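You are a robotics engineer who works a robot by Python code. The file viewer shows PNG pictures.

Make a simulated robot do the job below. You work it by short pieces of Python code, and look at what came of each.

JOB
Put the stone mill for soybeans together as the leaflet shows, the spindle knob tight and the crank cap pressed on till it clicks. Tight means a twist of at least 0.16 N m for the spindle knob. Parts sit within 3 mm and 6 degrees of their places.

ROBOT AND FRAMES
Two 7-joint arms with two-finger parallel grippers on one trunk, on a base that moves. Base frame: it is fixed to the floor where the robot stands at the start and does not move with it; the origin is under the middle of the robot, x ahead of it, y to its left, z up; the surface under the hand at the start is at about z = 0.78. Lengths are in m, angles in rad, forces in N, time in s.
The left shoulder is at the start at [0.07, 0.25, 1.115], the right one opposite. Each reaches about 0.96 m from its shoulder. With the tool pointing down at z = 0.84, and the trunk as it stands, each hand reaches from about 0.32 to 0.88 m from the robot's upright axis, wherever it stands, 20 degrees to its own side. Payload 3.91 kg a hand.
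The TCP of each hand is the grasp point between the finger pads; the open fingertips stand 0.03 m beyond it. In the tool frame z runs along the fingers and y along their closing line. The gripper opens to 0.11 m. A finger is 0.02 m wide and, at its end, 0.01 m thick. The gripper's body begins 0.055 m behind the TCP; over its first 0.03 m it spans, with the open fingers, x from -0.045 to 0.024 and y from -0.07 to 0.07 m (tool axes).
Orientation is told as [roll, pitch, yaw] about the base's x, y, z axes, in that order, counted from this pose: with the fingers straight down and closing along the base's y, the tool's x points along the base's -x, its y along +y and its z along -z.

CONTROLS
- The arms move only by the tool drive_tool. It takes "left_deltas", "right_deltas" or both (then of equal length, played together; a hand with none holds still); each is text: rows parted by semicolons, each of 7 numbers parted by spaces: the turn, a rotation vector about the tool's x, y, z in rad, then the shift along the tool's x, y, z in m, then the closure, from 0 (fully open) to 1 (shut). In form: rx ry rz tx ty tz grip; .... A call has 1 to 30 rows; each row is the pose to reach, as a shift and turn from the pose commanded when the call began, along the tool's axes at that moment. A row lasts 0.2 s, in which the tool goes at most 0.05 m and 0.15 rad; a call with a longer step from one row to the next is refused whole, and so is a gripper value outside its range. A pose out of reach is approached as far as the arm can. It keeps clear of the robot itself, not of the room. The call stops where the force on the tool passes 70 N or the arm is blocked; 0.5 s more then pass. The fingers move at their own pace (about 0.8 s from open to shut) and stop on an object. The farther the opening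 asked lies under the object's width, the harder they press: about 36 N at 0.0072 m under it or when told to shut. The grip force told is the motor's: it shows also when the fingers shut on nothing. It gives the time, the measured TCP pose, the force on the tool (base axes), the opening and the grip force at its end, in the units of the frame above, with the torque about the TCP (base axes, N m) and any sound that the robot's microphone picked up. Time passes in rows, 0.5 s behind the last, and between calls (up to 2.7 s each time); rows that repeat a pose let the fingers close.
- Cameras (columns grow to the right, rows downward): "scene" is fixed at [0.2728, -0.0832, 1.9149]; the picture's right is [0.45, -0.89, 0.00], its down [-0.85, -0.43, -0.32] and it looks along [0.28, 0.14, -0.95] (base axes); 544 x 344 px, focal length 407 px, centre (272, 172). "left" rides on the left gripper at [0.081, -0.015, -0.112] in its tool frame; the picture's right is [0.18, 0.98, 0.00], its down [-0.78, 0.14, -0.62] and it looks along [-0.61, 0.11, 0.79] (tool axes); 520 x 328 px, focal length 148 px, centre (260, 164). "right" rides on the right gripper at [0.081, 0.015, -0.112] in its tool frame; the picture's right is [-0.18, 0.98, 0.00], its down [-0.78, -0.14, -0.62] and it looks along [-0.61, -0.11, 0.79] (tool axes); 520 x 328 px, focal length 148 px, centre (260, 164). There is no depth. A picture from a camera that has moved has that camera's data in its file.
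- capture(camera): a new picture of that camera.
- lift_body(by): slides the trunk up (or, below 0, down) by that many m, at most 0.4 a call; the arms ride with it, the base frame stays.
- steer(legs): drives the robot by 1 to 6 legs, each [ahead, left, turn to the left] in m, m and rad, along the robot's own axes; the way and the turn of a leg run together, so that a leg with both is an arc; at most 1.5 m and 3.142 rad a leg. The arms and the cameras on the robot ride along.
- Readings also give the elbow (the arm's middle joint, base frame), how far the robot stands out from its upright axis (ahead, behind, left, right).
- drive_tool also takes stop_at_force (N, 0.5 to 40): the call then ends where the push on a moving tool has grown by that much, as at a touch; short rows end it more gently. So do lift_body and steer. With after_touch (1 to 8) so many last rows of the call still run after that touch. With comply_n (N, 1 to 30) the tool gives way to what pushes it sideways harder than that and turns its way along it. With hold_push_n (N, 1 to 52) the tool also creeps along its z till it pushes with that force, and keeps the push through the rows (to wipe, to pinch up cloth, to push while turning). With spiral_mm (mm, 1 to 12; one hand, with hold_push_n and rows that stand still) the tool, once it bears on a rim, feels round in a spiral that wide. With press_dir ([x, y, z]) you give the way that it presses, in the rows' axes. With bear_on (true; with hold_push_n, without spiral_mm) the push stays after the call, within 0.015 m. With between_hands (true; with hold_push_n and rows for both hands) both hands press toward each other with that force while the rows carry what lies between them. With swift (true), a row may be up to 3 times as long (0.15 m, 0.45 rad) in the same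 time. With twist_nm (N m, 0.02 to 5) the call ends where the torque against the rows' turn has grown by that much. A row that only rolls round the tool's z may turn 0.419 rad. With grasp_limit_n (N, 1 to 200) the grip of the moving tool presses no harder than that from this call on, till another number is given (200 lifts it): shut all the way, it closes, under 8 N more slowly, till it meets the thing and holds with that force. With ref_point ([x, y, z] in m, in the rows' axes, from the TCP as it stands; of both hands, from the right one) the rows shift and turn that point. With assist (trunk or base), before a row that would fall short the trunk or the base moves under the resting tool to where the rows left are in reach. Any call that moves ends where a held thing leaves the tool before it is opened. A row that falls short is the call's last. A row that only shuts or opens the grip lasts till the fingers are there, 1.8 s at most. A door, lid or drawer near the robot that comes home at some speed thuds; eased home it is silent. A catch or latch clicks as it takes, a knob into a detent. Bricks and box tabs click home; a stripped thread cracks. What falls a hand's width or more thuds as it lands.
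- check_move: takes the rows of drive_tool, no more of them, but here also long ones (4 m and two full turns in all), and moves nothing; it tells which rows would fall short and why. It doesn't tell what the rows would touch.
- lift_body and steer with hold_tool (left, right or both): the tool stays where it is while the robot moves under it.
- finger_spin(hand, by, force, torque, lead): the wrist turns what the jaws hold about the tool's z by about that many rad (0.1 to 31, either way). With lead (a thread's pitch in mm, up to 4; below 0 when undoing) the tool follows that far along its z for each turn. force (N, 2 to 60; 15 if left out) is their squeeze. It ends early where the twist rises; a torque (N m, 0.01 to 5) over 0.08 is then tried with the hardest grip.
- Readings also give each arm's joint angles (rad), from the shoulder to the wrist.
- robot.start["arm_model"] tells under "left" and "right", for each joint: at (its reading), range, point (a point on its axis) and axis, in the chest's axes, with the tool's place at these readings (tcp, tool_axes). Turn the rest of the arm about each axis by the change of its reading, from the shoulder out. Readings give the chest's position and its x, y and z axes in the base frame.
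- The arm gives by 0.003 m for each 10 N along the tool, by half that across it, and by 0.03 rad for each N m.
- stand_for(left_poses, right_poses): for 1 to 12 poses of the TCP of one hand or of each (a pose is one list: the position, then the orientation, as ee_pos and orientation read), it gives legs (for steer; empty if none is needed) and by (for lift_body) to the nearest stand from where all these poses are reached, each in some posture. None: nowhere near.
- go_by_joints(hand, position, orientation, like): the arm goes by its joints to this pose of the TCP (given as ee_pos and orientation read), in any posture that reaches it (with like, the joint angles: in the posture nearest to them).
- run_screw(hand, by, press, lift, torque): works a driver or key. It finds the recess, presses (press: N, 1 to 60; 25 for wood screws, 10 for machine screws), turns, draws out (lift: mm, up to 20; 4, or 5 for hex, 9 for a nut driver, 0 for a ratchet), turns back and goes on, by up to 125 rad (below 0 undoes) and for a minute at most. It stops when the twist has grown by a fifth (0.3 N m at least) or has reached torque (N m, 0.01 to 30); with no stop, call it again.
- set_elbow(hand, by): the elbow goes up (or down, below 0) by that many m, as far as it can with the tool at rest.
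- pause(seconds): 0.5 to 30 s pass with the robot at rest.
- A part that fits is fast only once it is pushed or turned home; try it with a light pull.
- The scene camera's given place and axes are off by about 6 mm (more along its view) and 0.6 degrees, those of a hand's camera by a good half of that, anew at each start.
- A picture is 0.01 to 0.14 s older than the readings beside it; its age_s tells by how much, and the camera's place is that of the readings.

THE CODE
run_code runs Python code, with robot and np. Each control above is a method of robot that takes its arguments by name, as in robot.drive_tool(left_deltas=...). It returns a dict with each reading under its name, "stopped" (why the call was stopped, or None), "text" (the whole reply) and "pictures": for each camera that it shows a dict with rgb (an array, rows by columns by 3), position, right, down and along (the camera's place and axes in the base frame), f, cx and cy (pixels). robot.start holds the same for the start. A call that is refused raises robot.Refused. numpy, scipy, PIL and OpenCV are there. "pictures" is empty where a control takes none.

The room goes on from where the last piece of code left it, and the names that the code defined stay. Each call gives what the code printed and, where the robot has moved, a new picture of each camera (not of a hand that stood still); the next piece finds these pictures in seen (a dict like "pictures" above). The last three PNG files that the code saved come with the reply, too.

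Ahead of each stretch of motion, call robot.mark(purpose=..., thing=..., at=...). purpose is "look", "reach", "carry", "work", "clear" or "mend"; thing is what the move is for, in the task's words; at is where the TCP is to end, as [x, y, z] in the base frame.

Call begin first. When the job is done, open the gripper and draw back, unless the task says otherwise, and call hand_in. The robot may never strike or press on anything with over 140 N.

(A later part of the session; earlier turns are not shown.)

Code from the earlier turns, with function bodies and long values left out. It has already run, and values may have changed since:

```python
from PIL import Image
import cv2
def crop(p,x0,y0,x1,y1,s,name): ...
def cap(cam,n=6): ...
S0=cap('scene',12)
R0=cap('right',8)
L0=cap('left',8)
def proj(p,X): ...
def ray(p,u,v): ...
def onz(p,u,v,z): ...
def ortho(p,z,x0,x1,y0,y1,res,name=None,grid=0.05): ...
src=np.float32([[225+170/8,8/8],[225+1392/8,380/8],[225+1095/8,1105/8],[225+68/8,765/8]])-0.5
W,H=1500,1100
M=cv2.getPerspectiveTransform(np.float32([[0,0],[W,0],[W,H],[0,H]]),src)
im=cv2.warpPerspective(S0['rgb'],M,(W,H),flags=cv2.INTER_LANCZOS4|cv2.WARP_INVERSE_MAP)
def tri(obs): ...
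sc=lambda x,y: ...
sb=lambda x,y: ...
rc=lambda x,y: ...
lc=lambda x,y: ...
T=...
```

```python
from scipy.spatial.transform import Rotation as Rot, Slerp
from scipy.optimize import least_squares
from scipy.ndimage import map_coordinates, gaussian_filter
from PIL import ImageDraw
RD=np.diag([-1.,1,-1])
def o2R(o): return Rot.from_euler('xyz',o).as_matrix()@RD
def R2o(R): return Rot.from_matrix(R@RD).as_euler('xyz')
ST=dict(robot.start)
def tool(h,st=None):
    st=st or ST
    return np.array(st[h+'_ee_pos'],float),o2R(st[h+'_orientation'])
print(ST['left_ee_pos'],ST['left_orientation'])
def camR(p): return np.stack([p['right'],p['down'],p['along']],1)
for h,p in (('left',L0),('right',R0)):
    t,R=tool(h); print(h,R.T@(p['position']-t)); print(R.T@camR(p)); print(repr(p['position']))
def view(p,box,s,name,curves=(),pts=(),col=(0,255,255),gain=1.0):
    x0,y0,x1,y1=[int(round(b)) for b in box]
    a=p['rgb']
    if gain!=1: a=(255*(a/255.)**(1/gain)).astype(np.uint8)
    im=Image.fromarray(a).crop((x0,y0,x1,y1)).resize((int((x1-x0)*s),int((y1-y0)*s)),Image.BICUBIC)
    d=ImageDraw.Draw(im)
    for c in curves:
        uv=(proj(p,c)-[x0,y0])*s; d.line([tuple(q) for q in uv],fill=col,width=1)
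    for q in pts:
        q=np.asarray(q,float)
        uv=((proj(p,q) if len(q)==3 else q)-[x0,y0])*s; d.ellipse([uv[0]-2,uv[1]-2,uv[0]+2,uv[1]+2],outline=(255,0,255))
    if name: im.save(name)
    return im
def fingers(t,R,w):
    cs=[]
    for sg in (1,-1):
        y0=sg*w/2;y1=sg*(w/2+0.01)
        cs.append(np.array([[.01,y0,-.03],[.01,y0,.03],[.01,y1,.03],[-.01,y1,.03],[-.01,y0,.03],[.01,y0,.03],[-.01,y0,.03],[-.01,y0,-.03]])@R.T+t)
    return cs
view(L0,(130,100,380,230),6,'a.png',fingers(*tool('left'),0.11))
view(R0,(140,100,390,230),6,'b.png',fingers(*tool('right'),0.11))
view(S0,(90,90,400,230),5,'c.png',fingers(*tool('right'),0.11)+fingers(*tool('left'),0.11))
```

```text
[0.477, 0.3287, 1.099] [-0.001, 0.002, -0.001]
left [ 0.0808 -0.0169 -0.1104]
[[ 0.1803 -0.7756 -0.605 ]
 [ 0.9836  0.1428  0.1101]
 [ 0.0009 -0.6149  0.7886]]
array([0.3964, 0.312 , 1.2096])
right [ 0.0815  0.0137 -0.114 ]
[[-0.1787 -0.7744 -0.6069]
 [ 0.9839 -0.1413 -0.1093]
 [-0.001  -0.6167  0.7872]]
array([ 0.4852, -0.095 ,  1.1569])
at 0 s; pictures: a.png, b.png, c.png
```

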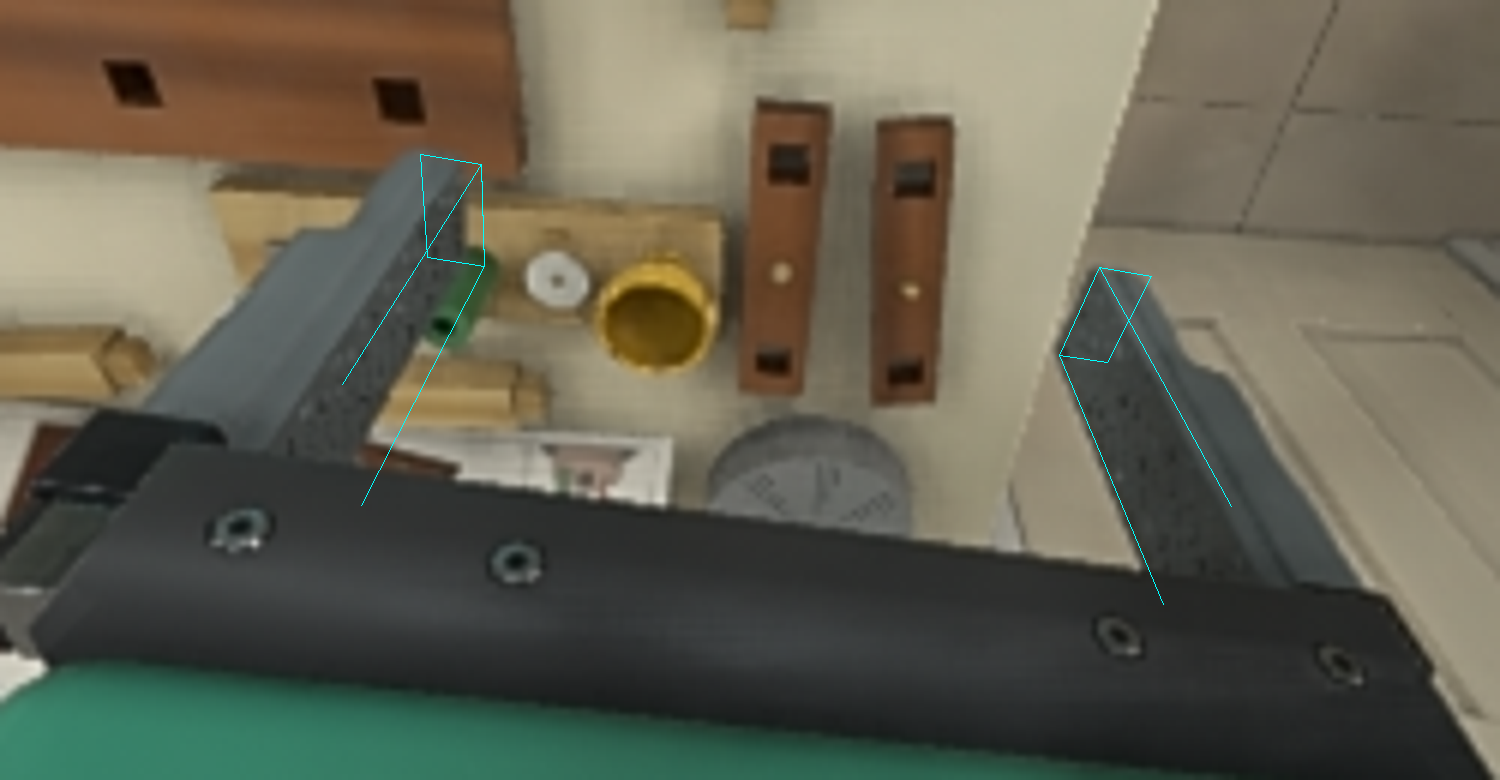

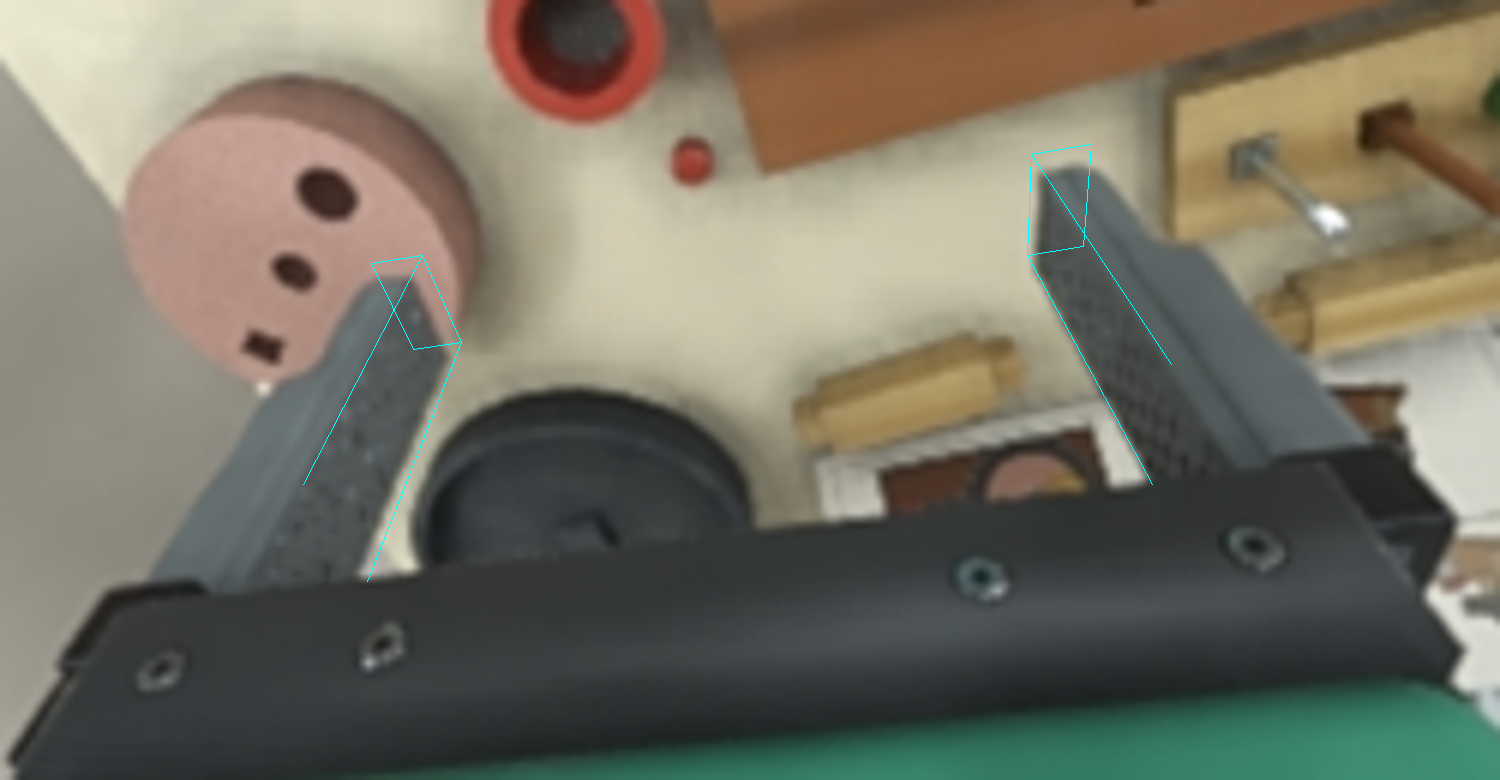

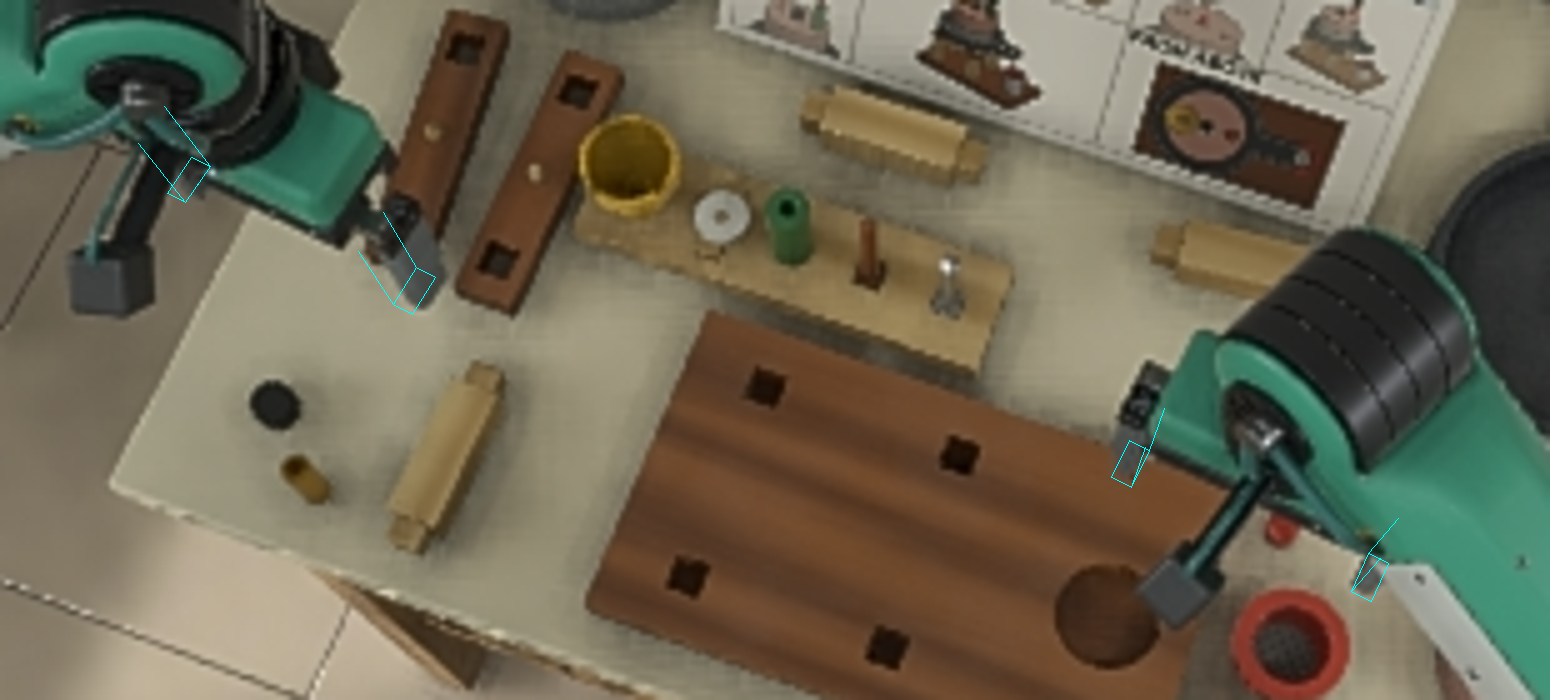

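```python
def sheet(ims,name,cols=None):
    cols=cols or len(ims); rows=(len(ims)+cols-1)//cols
    w=max(i.width for i in ims);h=max(i.height for i in ims)
    o=Image.new('RGB',(w*cols,h*rows))
    for k,i in enumerate(ims): o.paste(i,((k%cols)*w,(k//cols)*h))
    o.save(name)
sheet([view(L0,(235,45,310,110),10,None),view(S0,(135,152,210,217),10,None),view(R0,(445,0,520,65),10,None),view(R0,(330,100,405,165),10,None)],'a.png',2)
sheet([view(L0,(105,130,180,195),10,None),view(S0,(235,95,310,160),10,None),view(R0,(255,130,330,195),10,None),view(S0,(195,15,270,80),10,None,gain=1.3)],'b.png',2)
sheet([view(L0,(195,110,270,175),10,None),view(R0,(385,75,490,140),7,None),view(S0,(370,90,450,190),6.5,None,gain=1.8),view(L0,(40,135,130,210),8,None,gain=1.8)],'c.png',2)
```

```text
at 0 s; pictures: a.png, b.png, c.png
```

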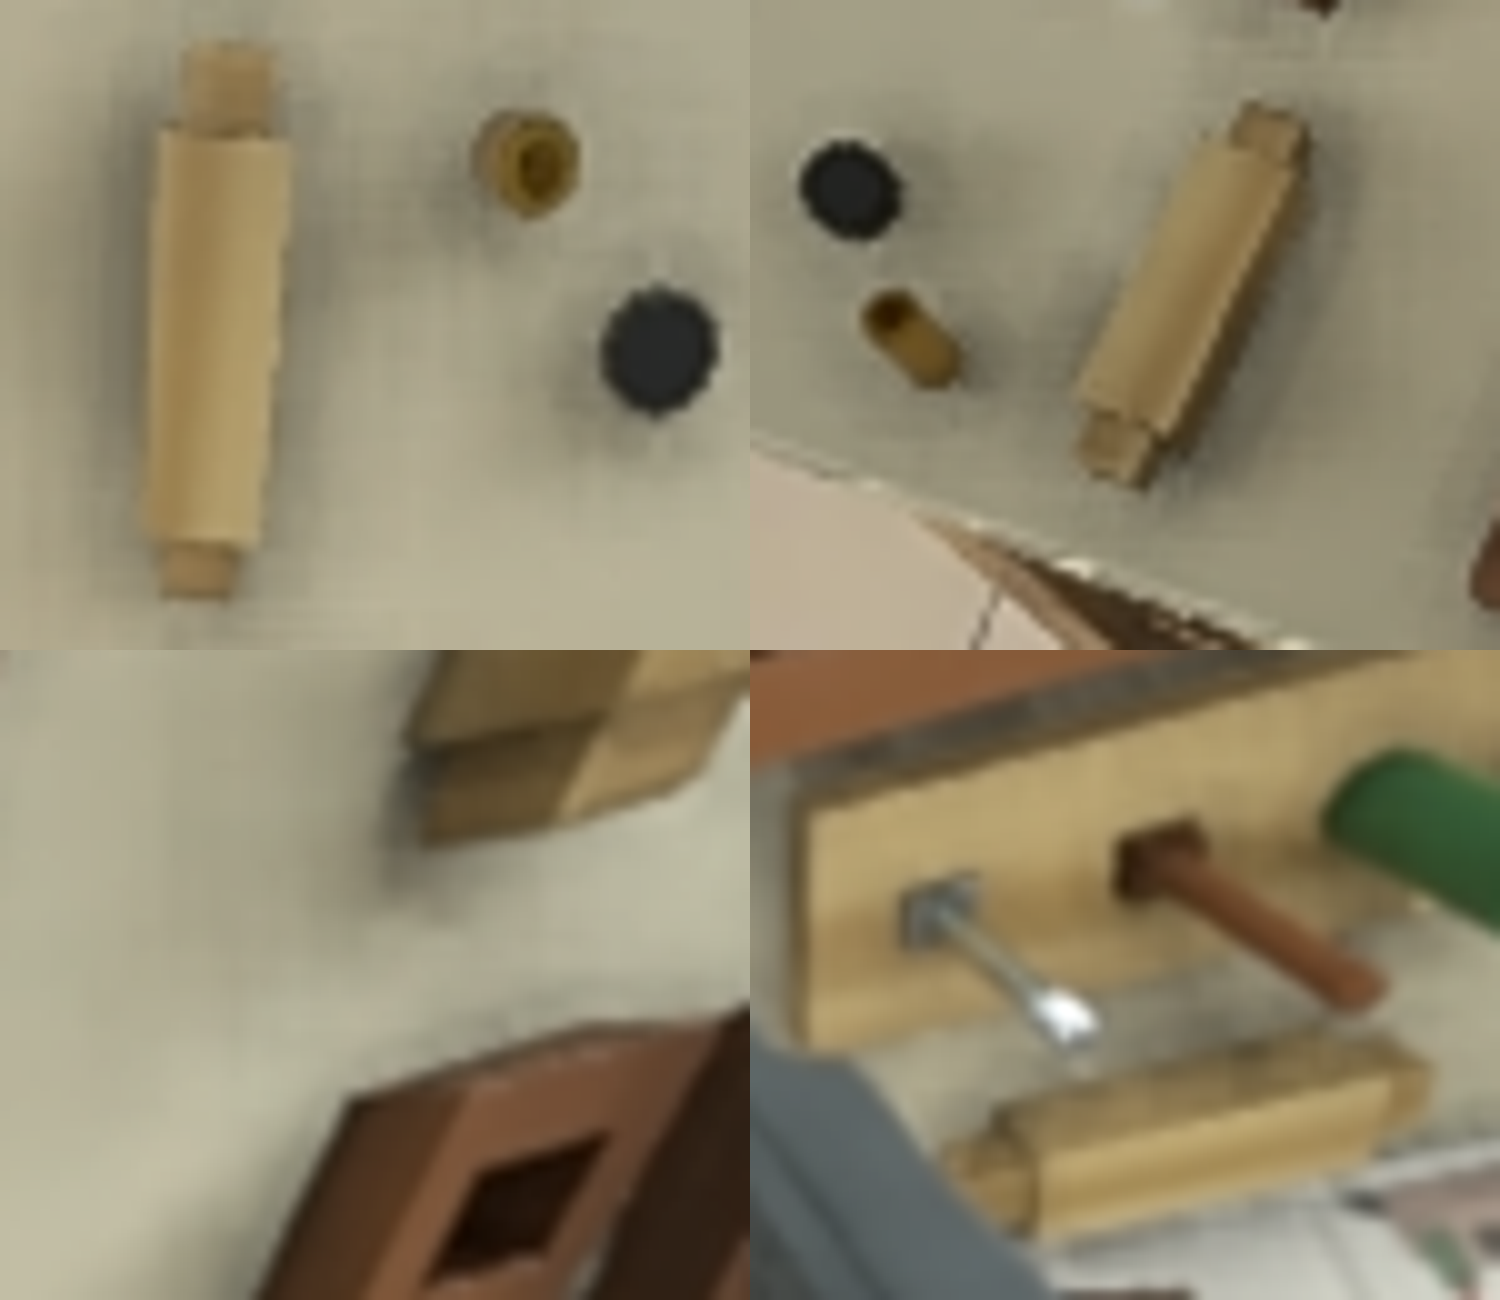

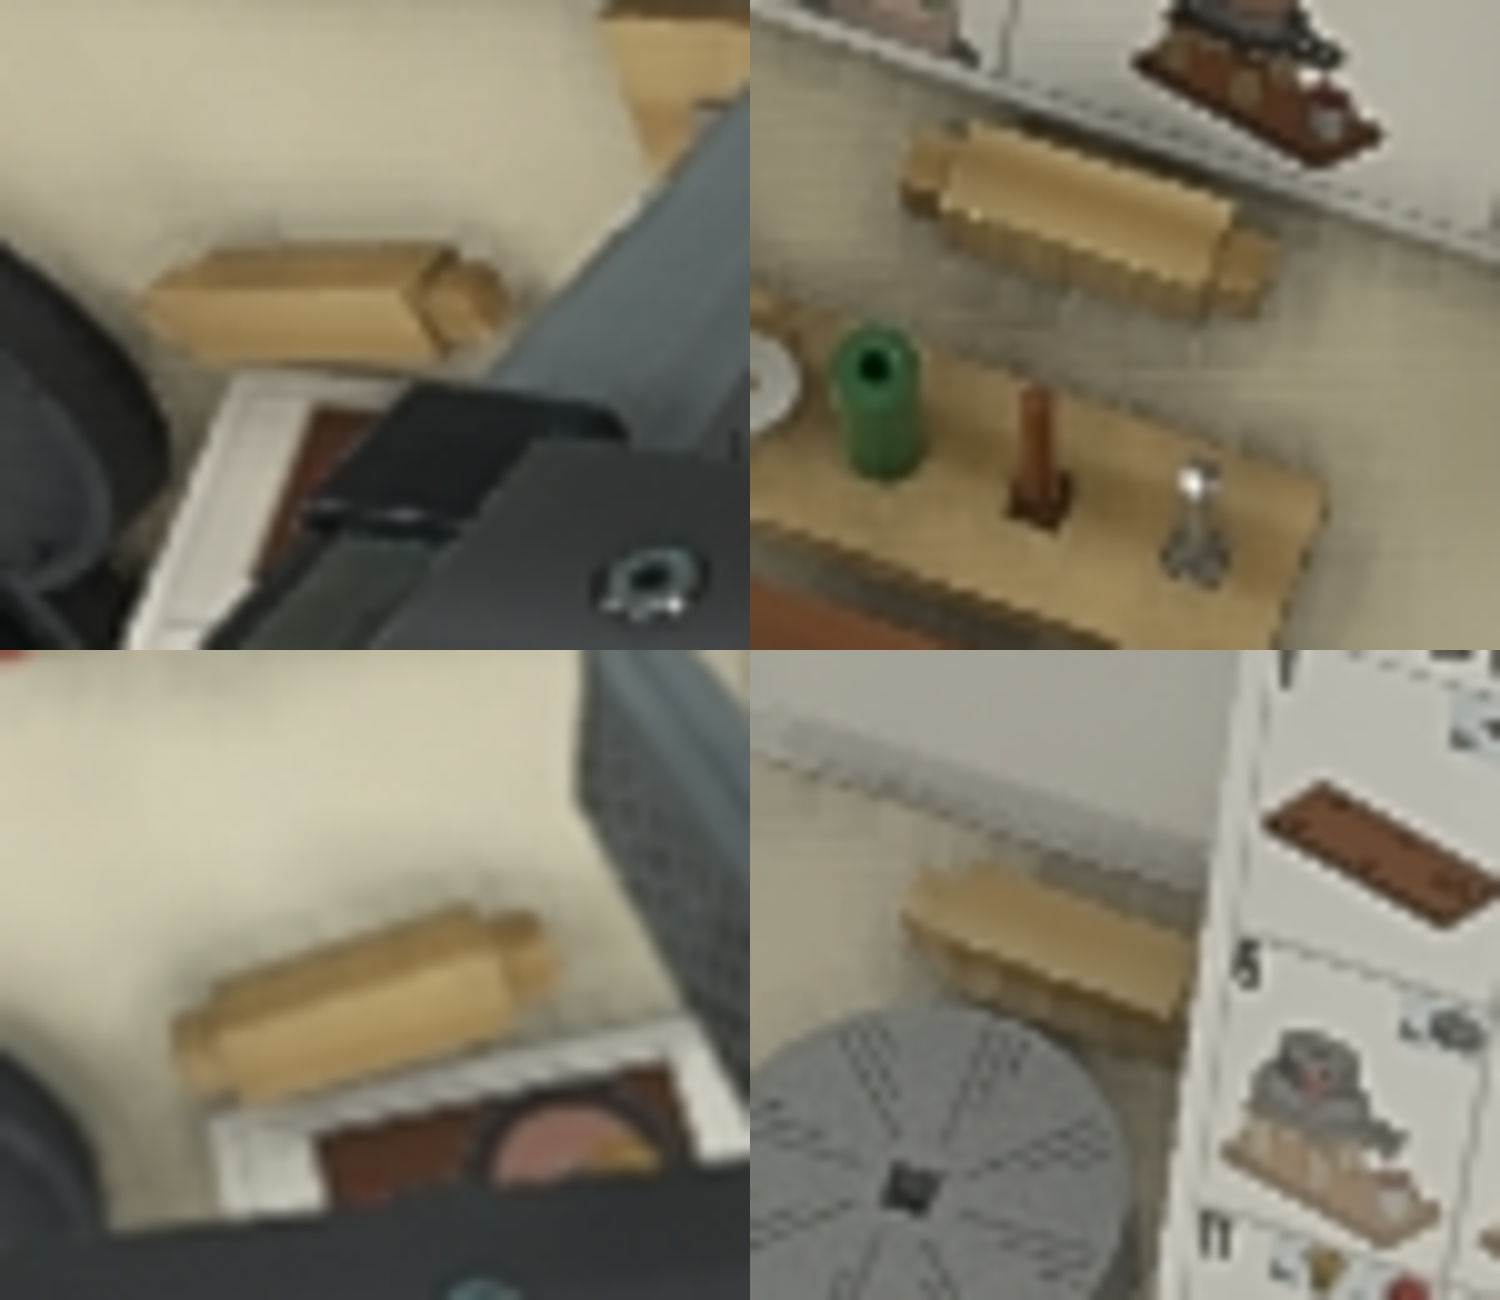

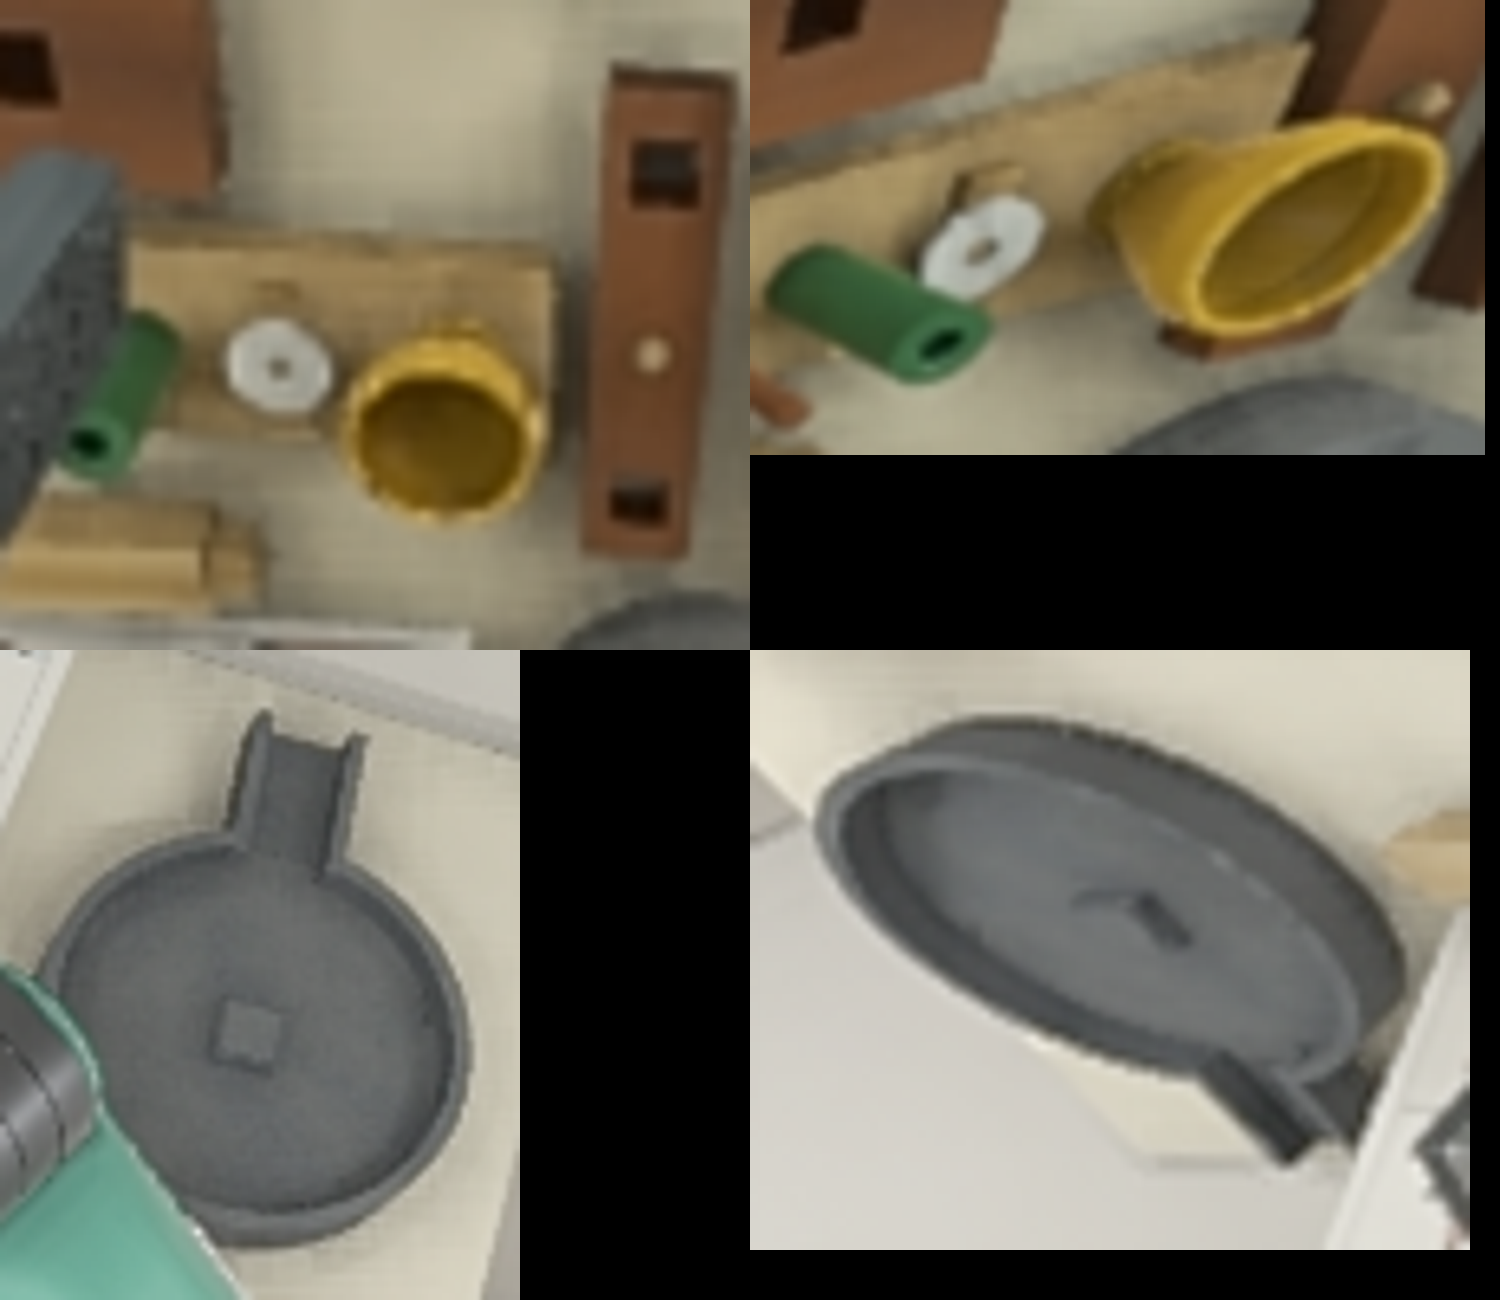

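```python
CAL={'scene':np.zeros(6),'left':np.zeros(6),'right':np.zeros(6)}
def tag(p,cam,st=None):
    p['cam']=cam; p['p0']=np.array(p['position']); U,_,Vt=np.linalg.svd(camR(p)); p['R0']=U@Vt
    st=st or ST
    p['tools']={h:tool(h,st) for h in ('left','right')}; p['w']={h:st[h+'_grip_width'] for h in ('left','right')}
    return p
def cor(p,c=None):
    c=CAL[p['cam']] if c is None else c
    R=p['R0']@Rot.from_rotvec(c[3:]).as_matrix()
    q=dict(p); q['position']=p['p0']+p['R0']@c[:3]; q['right'],q['down'],q['along']=R.T
    return q
tag(S0,'scene');tag(L0,'left');tag(R0,'right')
def seg(a,b,n=8,m=0.15):
    a=np.asarray(a,float);b=np.asarray(b,float); s=np.linspace(m,1-m,n)[:,None]
    P=a+(b-a)*s; return np.stack([P,P+(b-a)/np.linalg.norm(b-a)*1e-4],1)
def arc(c,r,n=24,a0=0,a1=2*np.pi,R=np.eye(3)):
    a=a0+(a1-a0)*(np.arange(n)+.5)/n
    f=lambda a:np.asarray(c)+np.stack([r*np.cos(a),r*np.sin(a),0*a],1)@R.T
    return np.stack([f(a),f(a+1e-3)],1)
def Rz(a): return Rot.from_euler('z',a).as_matrix()
def sq(c,s,R,n=4,m=0.25,s2=None):
    s2=s if s2 is None else s2
    K=np.asarray(c)+np.array([[s,s2,0],[-s,s2,0],[-s,-s2,0],[s,-s2,0]])/2@R.T
    return np.concatenate([seg(K[i],K[(i+1)%4],n,m) for i in range(4)])
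def gmask(p):
    # pixels covered by own gripper
    if p['cam']=='scene': return np.zeros(p['rgb'].shape[:2],bool)
    if 'mask' in p: return p['mask']
    q=cor(p); t,R=p['tools'][p['cam']]; w=p['w'][p['cam']]; m=np.zeros(p['rgb'].shape[:2],np.uint8)
    def hull(P): cv2.fillConvexPoly(m,cv2.convexHull(np.int32(np.round(proj(q,np.array(P)@R.T+t)))),1)
    for sg in (1,-1):
        hull([[x,sg*(w/2+y),z] for x in(-.011,.011) for y,z in((-.001,.031),(.011,.031),(-.001,-.05),(.012,-.05))])
        hull([[x,sg*(w/2+y),z] for x in(-.012,.012) for y,z in((0,.008),(.018,.008),(0,-.05),(.025,-.05))])
    hull([[x,y,z] for x in(-.03,.024) for y in(-.075,.075) for z in(-.053,-.12)])
    p['mask']=cv2.dilate(m,np.ones((5,5),np.uint8))>0
    return p['mask']
def measure(p,E,w=2.0,thr=6,usemask=True,c=None):
    q=cor(p,c); uv=proj(q,E[:,0]); tg=proj(q,E[:,1])-uv; tg/=np.linalg.norm(tg,axis=1)[:,None]+1e-12
    n=np.stack([-tg[:,1],tg[:,0]],1); s=np.arange(-w-1,w+1.01,0.125)
    pts=uv[:,None]+n[:,None]*s[None,:,None]-0.5
    if 'sm' not in p: p['sm']=gaussian_filter(p['f32'],(0.5,0.5,0))
    prof=0
    for k in (-.6,0,.6):
        pp=pts+tg[:,None]*k
        prof=prof+cv2.remap(p['sm'],pp[...,0].astype(np.float32),pp[...,1].astype(np.float32),cv2.INTER_CUBIC,borderMode=cv2.BORDER_REPLICATE)/3
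    g=np.linalg.norm(prof[:,8:]-prof[:,:-8],axis=2); sg=s[4:-4]
    g=gaussian_filter(g,(0,1.5))
    i=np.argmax(g*np.exp(-0.5*(sg/(w*1.2))**2),1); r=np.arange(len(i))
    for _ in range(6):
        i=np.clip(i,1,len(sg)-2); i=i+(g[r,i+1]>g[r,i])*1-(g[r,i-1]>g[r,i])*1
    ok=(i>1)&(i<len(sg)-2); i=np.clip(i,1,len(sg)-2)
    a,b,cc=g[r,i-1],g[r,i],g[r,i+1]; off=sg[i]+0.125*np.clip(0.5*(a-cc)/(a-2*b+cc-1e-9),-1,1)
    H,W=p['rgb'].shape[:2]
    ok&=(b>thr)&(uv[:,0]>3)&(uv[:,0]<W-3)&(uv[:,1]>3)&(uv[:,1]<H-3)&(((E[:,0]-q['position'])@q['along'])>0.02)
    if usemask:
        ok&=~gmask(p)[np.clip(uv[:,1].astype(int),0,H-1),np.clip(uv[:,0].astype(int),0,W-1)]
    return uv+n*off[:,None],n,ok
def plate(x,parts='ehr'):
    # x: centre of four holes x,y, top z, yaw, hole pitch, hole size, recess offset, recess r, half width, left ext, right ext
    c=np.array(x[:3]);R=Rz(x[3]);pp,hs,ro,rr,hw,le,re=x[4:11]; E=[]
    if 'h' in parts:
        for a in(1,-1):
            for b in(1,-1): E.append(sq(c+R@[a*pp/2,b*pp/2,0],hs,R))
    if 'r' in parts: E.append(arc(c+R@[0,-ro,0],rr))
    if 'e' in parts:
        K=c+np.array([[hw,le,0],[-hw,le,0],[-hw,-re,0],[hw,-re,0]])@R.T
        E+= [seg(K[i],K[(i+1)%4],16,0.04) for i in range(4)]
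    return np.concatenate(E)
PL=np.array([0.525,0.100,0.805,0.118,0.12,0.019,0.168,0.029,0.093,0.11,0.22])
def showE(p,E,box,s,name=None,meas=None,gain=1.0):
    q=cor(p); im=view(q,box,s,None,gain=gain); d=ImageDraw.Draw(im); o=np.array([int(round(b)) for b in box[:2]])
    for u in (proj(q,E[:,0])-o)*s: d.ellipse([u[0]-1,u[1]-1,u[0]+1,u[1]+1],fill=(0,255,255))
    if meas is not None:
        for u in (meas[0][meas[2]]-o)*s: d.ellipse([u[0]-1,u[1]-1,u[0]+1,u[1]+1],fill=(255,0,255))
    if name: im.save(name)
    return im
# first a point bundle
keys=[k for k in T if k in('hFL','hFR','hNL','hNR','cNR','cFL','cFR','cNL','recess','washer','green','railpin1','rail1N','rail2F','strainer','runfeed','runcen','leafBL','leafTL','leafBR','bedhole','crankfoot','spinfoot','cup','tabNR','tabNL','boss')]
fing=[(L0,'left',[.01,-.055,.03],(130+465/6,100+160/6)),(L0,'left',[.01,.055,.03],(130+1098/6,100+268/6)),(L0,'left',[-.01,.055,.03],(130+1057/6,100+358/6)),(L0,'left',[-.01,-.055,.03],(130+465/6,100+258/6)),
(R0,'right',[.01,-.055,.03],(140+410/6,100+273/6)),(R0,'right',[-.01,-.055,.03],(140+448/6,100+355/6)),(R0,'right',[.01,.055,.03],(140+1040/6,100+170/6)),(R0,'right',[-.01,.055,.03],(140+1034/6,100+265/6))]
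def res(v):
    C={'scene':v[:6],'left':v[6:12],'right':v[12:18]}; X=v[18:].reshape(-1,3); r=[]
    Q={id(p):cor(p,C[p['cam']]) for p in(S0,L0,R0)}
    for k,x in zip(keys,X):
        for p,uv in T[k]: r+=list((proj(Q[id(p)],x)-uv)/0.35)
    for p,h,pt,uv in fing:
        t,R=p['tools'][h]; r+=list((proj(Q[id(p)],t+R@pt)-uv)/0.8)
    r+=list(v[:6]/[.004,.004,.008,.007,.007,.007])+list(v[6:12]/([.002]*3+[.004]*3))+list(v[12:18]/([.002]*3+[.004]*3))
    z=X[:9,2]; r+=list((z-z.mean())/0.0005)
    return np.array(r)
v0=np.concatenate([np.zeros(18)]+[tri(T[k])[0] for k in keys])
s=least_squares(res,v0,loss='soft_l1'); v=s.x
print(v[:18].reshape(3,6), s.cost)
for k,x in zip(keys,v[18:].reshape(-1,3)): print(k,x)
CAL={'scene':v[:6].copy(),'left':v[6:12].copy(),'right':v[12:18].copy()}
```

```text
[[-0.0008  0.0014 -0.0119 -0.0018 -0.0006 -0.0018]
 [ 0.0012 -0.0003  0.003  -0.0025  0.0031 -0.0061]
 [ 0.0013 -0.0027  0.005   0.0039 -0.0038 -0.0022]] 33.35175935814226
hFL [0.5775 0.1677 0.8027]
hFR [0.5922 0.0482 0.8026]
hNL [0.4584 0.1527 0.8026]
hNR [0.4728 0.0334 0.8027]
cNR [ 0.4588 -0.1292  0.8023]
cFL [0.6043 0.221  0.8024]
cFR [ 0.6456 -0.1063  0.8025]
cNL [0.4169 0.2032 0.8024]
recess [ 0.5443 -0.0685  0.8027]
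tabNR [ 0.4623 -0.4197  0.7792]
tabNL [0.3573 0.486  0.7794]
bedhole [0.8163 0.4091 0.8162]
washer [0.6598 0.242  0.8047]
green [0.6663 0.1982 0.8509]
crankfoot [0.6708 0.1467 0.798 ]
spinfoot [0.6754 0.0968 0.797 ]
railpin1 [0.6374 0.3583 0.799 ]
rail1N [0.5768 0.3504 0.7968]
rail2F [0.6912 0.442  0.7946]
cup [ 0.4905 -0.1745  0.8529]
strainer [ 0.5749 -0.1668  0.809 ]
boss [ 0.8546 -0.2418  0.794 ]
runfeed [ 0.6143 -0.2802  0.8211]
runcen [ 0.6472 -0.312   0.8198]
leafBL [0.7804 0.313  0.7825]
leafTL [0.9279 0.3283 1.0424]
leafBR [ 0.8316 -0.1052  0.7801]
at 0 s; pictures: none, as the robot has not moved
```

```python
def fit(model,x0,pics,free=None,ws=(2.0,1.5,1.2),prior=None,thr=6,usemask=True,verbose=True):
    # model(x,p) -> edge samples ; prior: sigma per param about x0
    x=np.array(x0,float); free=list(range(len(x))) if free is None else list(free)
    Q=[cor(p) for p in pics]
    for w in ws:
        E0=[model(x,p) for p in pics]
        Ms=[measure(p,E,w,thr,usemask) for p,E in zip(pics,E0)]
        xf=x.copy()
        def r(v):
            y=x.copy(); y[free]=v; out=[]
            for p,q,(m,n,ok) in zip(pics,Q,Ms):
                p['_fix']=xf
                E=model(y,p); out.append((((proj(q,E[:,0])-m)*n).sum(1))[ok]/0.25)
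                del p['_fix']
            if prior is not None: out.append(((y-np.array(x0))/np.array(prior))[free])
            return np.concatenate(out)
        s=least_squares(r,x[free],loss='cauchy',f_scale=1.2,x_scale=1e-3); x[free]=s.x
    if verbose: print('n',[int(M[2].sum()) for M in Ms],'med px',np.round(np.median(np.abs(s.fun))*.25,3),'x',np.round(x,4))
    return x
PL=np.array([0.5252,0.1005,0.8026,0.122,0.12,0.019,0.170,0.029,0.094,0.11,0.221])
PL=fit(lambda x,p:plate(x),PL,[S0,L0,R0])
sheet([showE(S0,plate(PL),(200,140,345,260),5),showE(L0,plate(PL),(35,20,230,140),3.8),showE(R0,plate(PL),(230,0,450,135),3.4)],'a.png',2)
def boxE(c,R,dims,eye,n=5,skip=()):
    # visible edges of a box
    c=np.asarray(c);h=np.asarray(dims)/2; e=R.T@(eye-c); E=[]
    for ax in range(3):
        a,b=[i for i in range(3) if i!=ax]
        for sa in(1,-1):
            for sb_ in(1,-1):
                if (a,sa) in skip or (b,sb_) in skip: continue
                if e[a]*sa>h[a] or e[b]*sb_>h[b]:
                    p=np.zeros(3);p[a]=sa*h[a];p[b]=sb_*h[b];q=p.copy();p[ax]=-h[ax];q[ax]=h[ax]
                    E.append(seg(c+R@p,c+R@q,max(2,int(n*dims[ax]/0.05)),0.2 if dims[ax]<0.04 else 0.08))
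    return np.concatenate(E) if E else np.zeros((0,2,3))
def rectE(c,R,a,b,n=6,sides=(0,1,2,3)):
    K=np.asarray(c)+np.array([[a,b,0],[-a,b,0],[-a,-b,0],[a,-b,0]])/2@R.T
    return np.concatenate([seg(K[i],K[(i+1)%4],max(3,int(n*(a if i%2==0 else b)/0.05)),0.12) for i in sides])
def legtop(x,p=None):
    # x: cx,cy,yaw, ztable, side, length, tenon side, t+, t-
    R=Rz(x[2]);c=np.array([x[0],x[1],x[3]+x[4]]);s,L,ts,t1,t2=x[4:9];zt=-(s-ts)/2
    return np.concatenate([rectE(c,R,L,s),rectE(c+R@[L/2+t1/2,0,zt],R,t1,ts,sides=(0,2,3)),rectE(c+R@[-L/2-t2/2,0,zt],R,t2,ts,sides=(0,1,2))])
print(onz(cor(L0),235+22.5,45+13.5,.808),onz(cor(L0),235+20.3,45+54,.808),onz(cor(L0),235+23,45+4.5,.803),onz(cor(L0),235+19.6,45+60,.803))
LA=np.array([0.458,0.313,0.11,0.78,0.028,0.088,0.018,0.014,0.014])
LA=fit(legtop,LA,[S0,L0],free=[0,1,2,4,5,6,7,8],thr=4)
sheet([showE(S0,legtop(LA),(150,152,210,212),12),showE(L0,legtop(LA),(225,45,285,110),12)],'b.png',2)
```

```text
n [133, 142, 121] med px 0.144 x [0.5255 0.1006 0.803  0.1227 0.1204 0.02   0.1705 0.0302 0.0952 0.1099 0.2207]
[0.4163 0.3102 0.808 ] [0.5    0.3195 0.808 ] [0.4007 0.3084 0.803 ] [0.5164 0.3202 0.803 ]
Traceback (most recent call last):
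  File "code8", line 45, in <module>
    LA=fit(legtop,LA,[S0,L0],free=[0,1,2,4,5,6,7,8],thr=4)
  File "code8", line 18, in fit
    s=least_squares(r,x[free],loss='cauchy',f_scale=1.2,x_scale=1e-3); x[free]=s.x
  File "code8", line 14, in r
    E=model(y,p); out.append((((proj(q,E[:,0])-m)*n).sum(1))[ok]/0.25)
                                ~~~~~~~~~~~~~~^~
ValueError: operands could not be broadcast together with shapes (40,2) (44,2)
at 0 s; pictures: a.png
```

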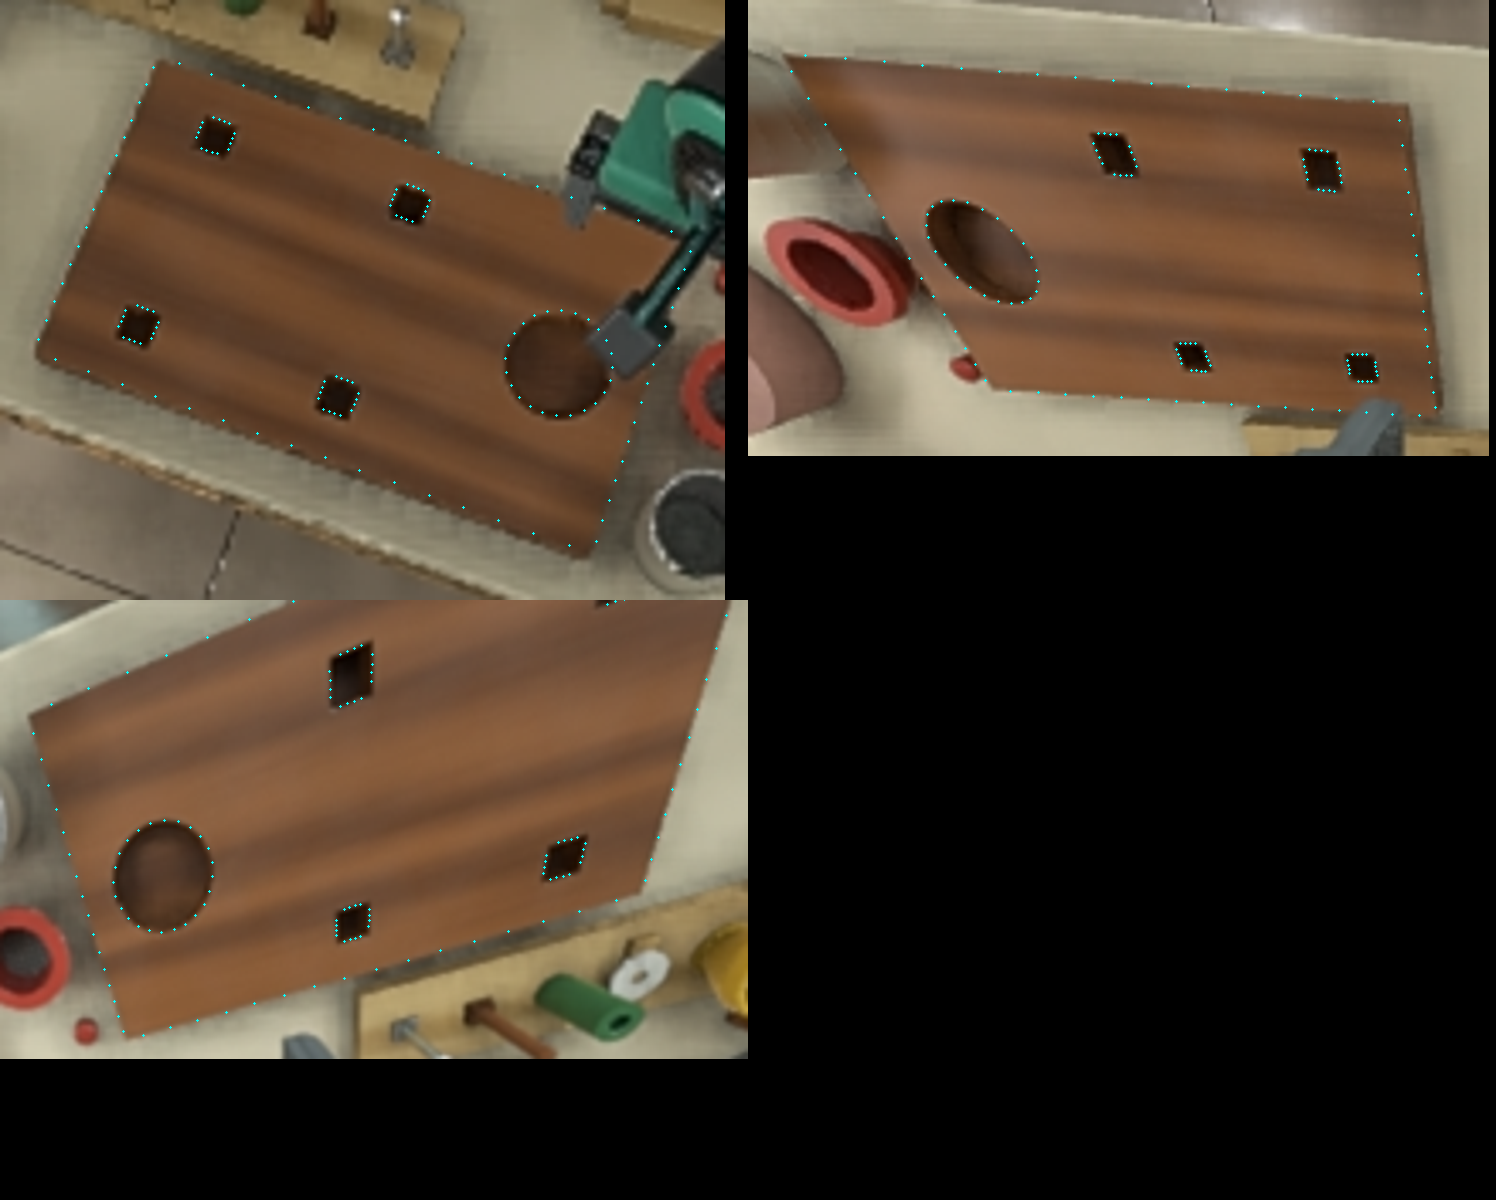

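```python
def rectE(c,R,a,b,n=(8,3),sides=(0,1,2,3),m=0.15):
    K=np.asarray(c)+np.array([[a,b,0],[-a,b,0],[-a,-b,0],[a,-b,0]])/2@R.T
    return np.concatenate([seg(K[i],K[(i+1)%4],n[i%2],m) for i in sides])
def legtop(x,p=None):
    R=Rz(x[2]);c=np.array([x[0],x[1],x[3]+x[4]]);s,L,ts,t1,t2=x[4:9];zt=-(s-ts)/2
    return np.concatenate([rectE(c,R,L,s,(12,4)),rectE(c+R@[L/2+t1/2,0,zt],R,t1,ts,(2,3),sides=(0,2,3),m=.3),rectE(c+R@[-L/2-t2/2,0,zt],R,t2,ts,(2,3),sides=(0,1,2),m=.3)])
LA=np.array([0.458,0.3148,0.11,0.78,0.028,0.084,0.018,0.016,0.016])
LA=fit(legtop,LA,[S0,L0],free=[0,1,2,4,5,6,7,8],thr=4,ws=(1.2,1.0))
for p,uv in [(S0,(235+(940-750)/10,95+170/10)),(S0,(235+(1222-750)/10,95+245/10)),(R0,(330+(1030-750)/10,100+(1205-650)/10)),(R0,(330+(1385-750)/10,100+(1115-650)/10)),(R0,(255+22.5,130+(1070-650)/10)),(R0,(255+50.5,130+(985-650)/10)),(S0,(195+(960-750)/10,15+(910-650)/10)),(S0,(195+(1185-750)/10,15+(985-650)/10))]:
    print(onz(cor(p),*uv,0.808))
LB=LA.copy();LB[:3]=0.756,0.175,0.1+np.pi/2
LC=LA.copy();LC[:3]=0.787,-0.05,0.2+np.pi/2
LD=LA.copy();LD[:3]=0.925,0.41,0.05+np.pi/2
sheet([showE(S0,legtop(LA),(150,152,210,212),8),showE(L0,legtop(LA),(225,45,285,110),8),showE(S0,legtop(LB),(240,90,300,150),8),showE(R0,legtop(LB),(340,115,400,175),8),showE(R0,legtop(LC),(260,135,320,195),8),showE(L0,legtop(LC),(110,130,170,190),8),showE(S0,legtop(LC),(310,115,370,175),8),showE(S0,legtop(LD),(200,20,260,80),8),showE(L0,legtop(LB),(180,135,240,195),8)],'b.png',3)
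```

```text
n [44, 46] med px 0.315 x [0.4582 0.3142 0.1119 0.78   0.0291 0.0839 0.0203 0.016  0.0166]
[0.7482 0.2213 0.808 ]
[0.7646 0.1336 0.808 ]
[0.7662 0.1319 0.808 ]
[0.752  0.2184 0.808 ]
[ 0.7879 -0.0961  0.808 ]
[ 0.7694 -0.0122  0.808 ]
[0.9182 0.4503 0.808 ]
[0.9263 0.3716 0.808 ]
at 0 s; pictures: b.png
```

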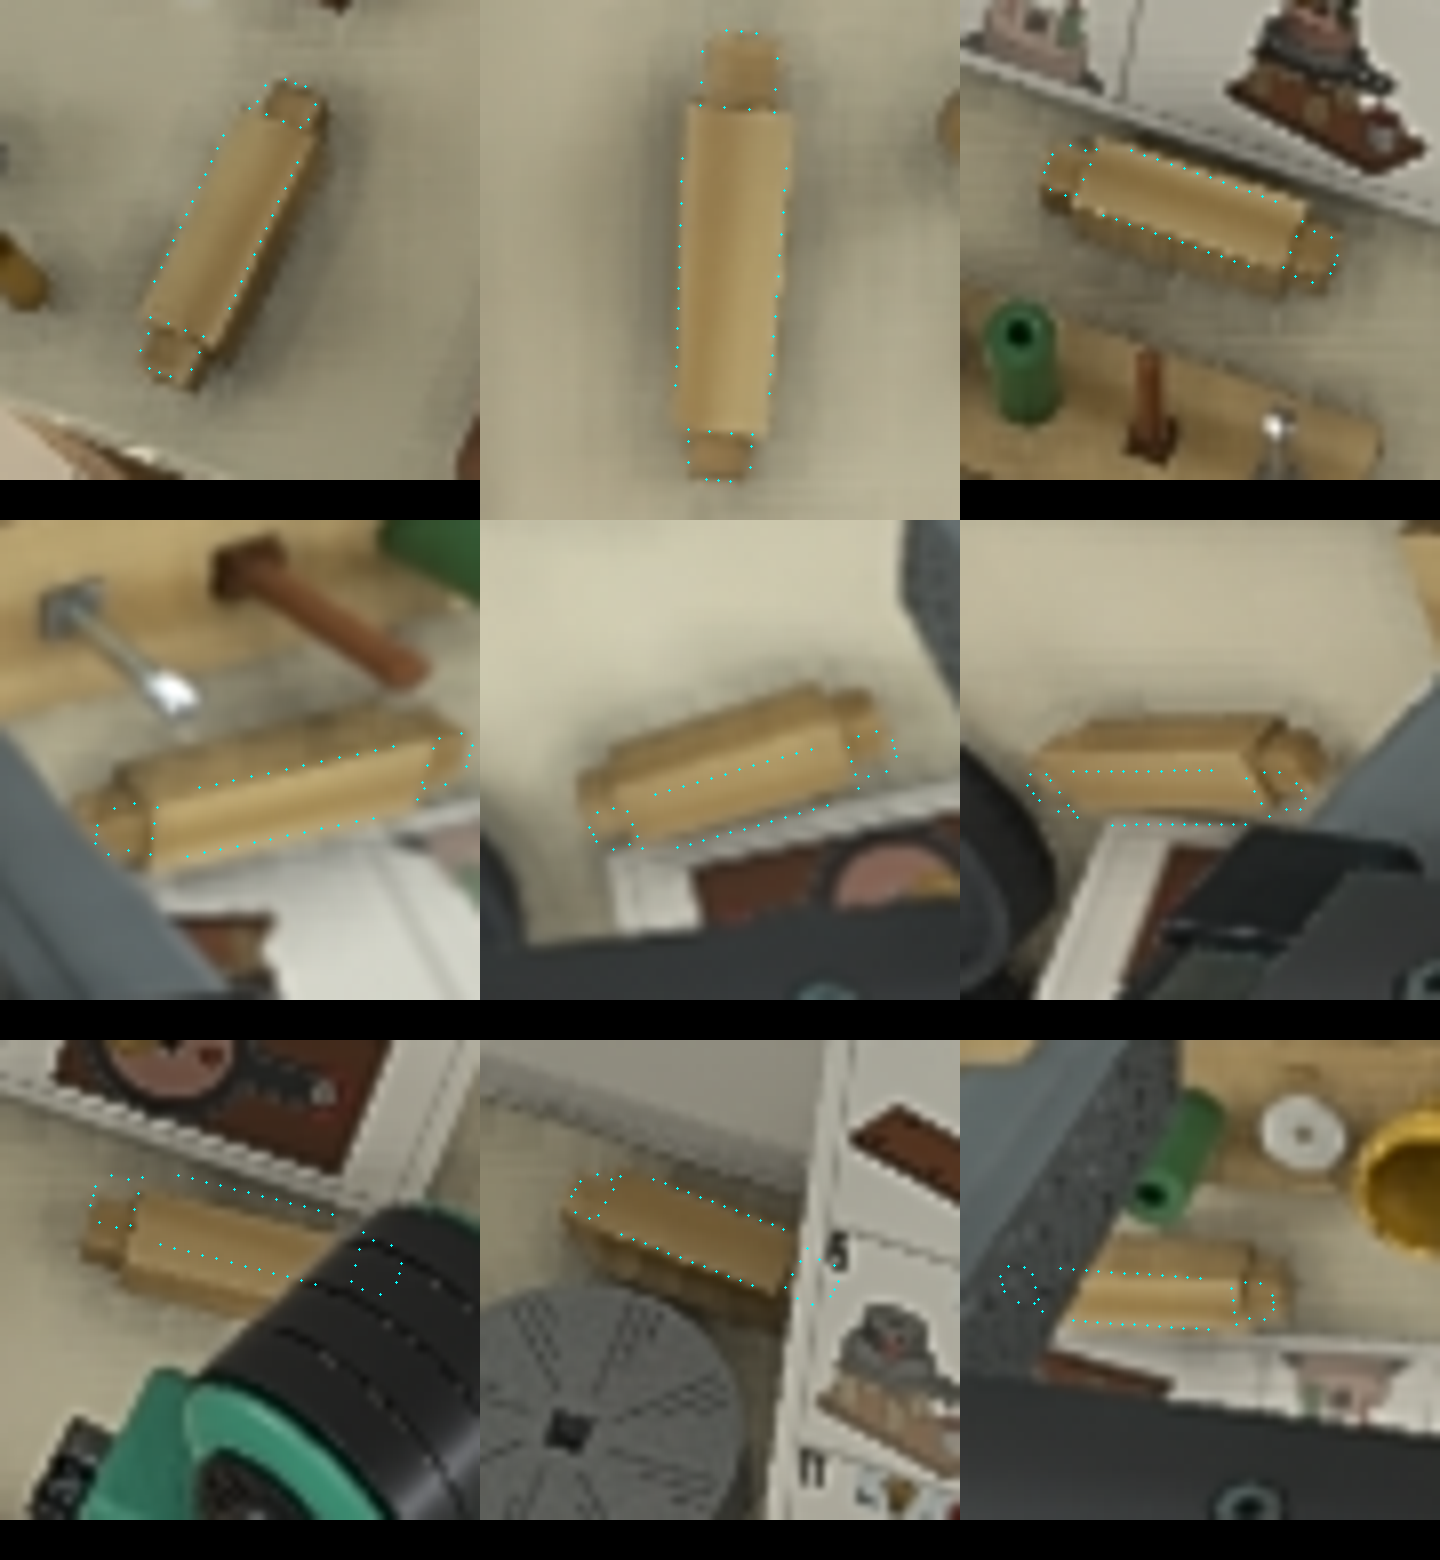

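```python
LA[4:9]=0.028,0.084,0.0195,0.016,0.016
LB=LA.copy();LB[:3]=0.757,0.177,0.17+np.pi/2
LC=LA.copy();LC[:3]=0.778,-0.053,0.21+np.pi/2
LD=LA.copy();LD[:3]=0.923,0.412,0.1+np.pi/2
LB=fit(legtop,LB,[S0,R0,L0],free=[0,1,2],thr=4,ws=(1.2,1.0))
LC=fit(legtop,LC,[R0,L0],free=[0,1,2],thr=4,ws=(1.2,1.0))
LD=fit(legtop,LD,[S0],free=[0,1,2],thr=3,ws=(1.2,1.0))
crop(S0,0,0,544,344,2.8,'a.png')
ortho(cor(S0),0.0,-0.3,1.6,-1.2,1.2,0.0016,'b.png',grid=0.2)
crop(L0,0,0,520,328,2.8,'c.png')
q=cor(S0)
print('table far corners',onz(q,100+1268/3.5,20+318/3.5,.78),onz(q,100+335/3.5,20+22/3.5,.78))
```

```text
n [45, 27, 24] med px 0.298 x [0.758  0.1763 1.7016 0.78   0.028  0.084  0.0195 0.016  0.016 ]
n [46, 13] med px 0.225 x [ 0.7785 -0.0532  1.7739  0.78    0.028   0.084   0.0195  0.016   0.016 ]
n [43] med px 0.217 x [0.9243 0.4129 1.6371 0.78   0.028  0.084  0.0195 0.016  0.016 ]
table far corners [ 1.0589 -0.3489  0.78  ] [0.9546 0.5535 0.78  ]
at 0 s; pictures: a.png, b.png, c.png
```

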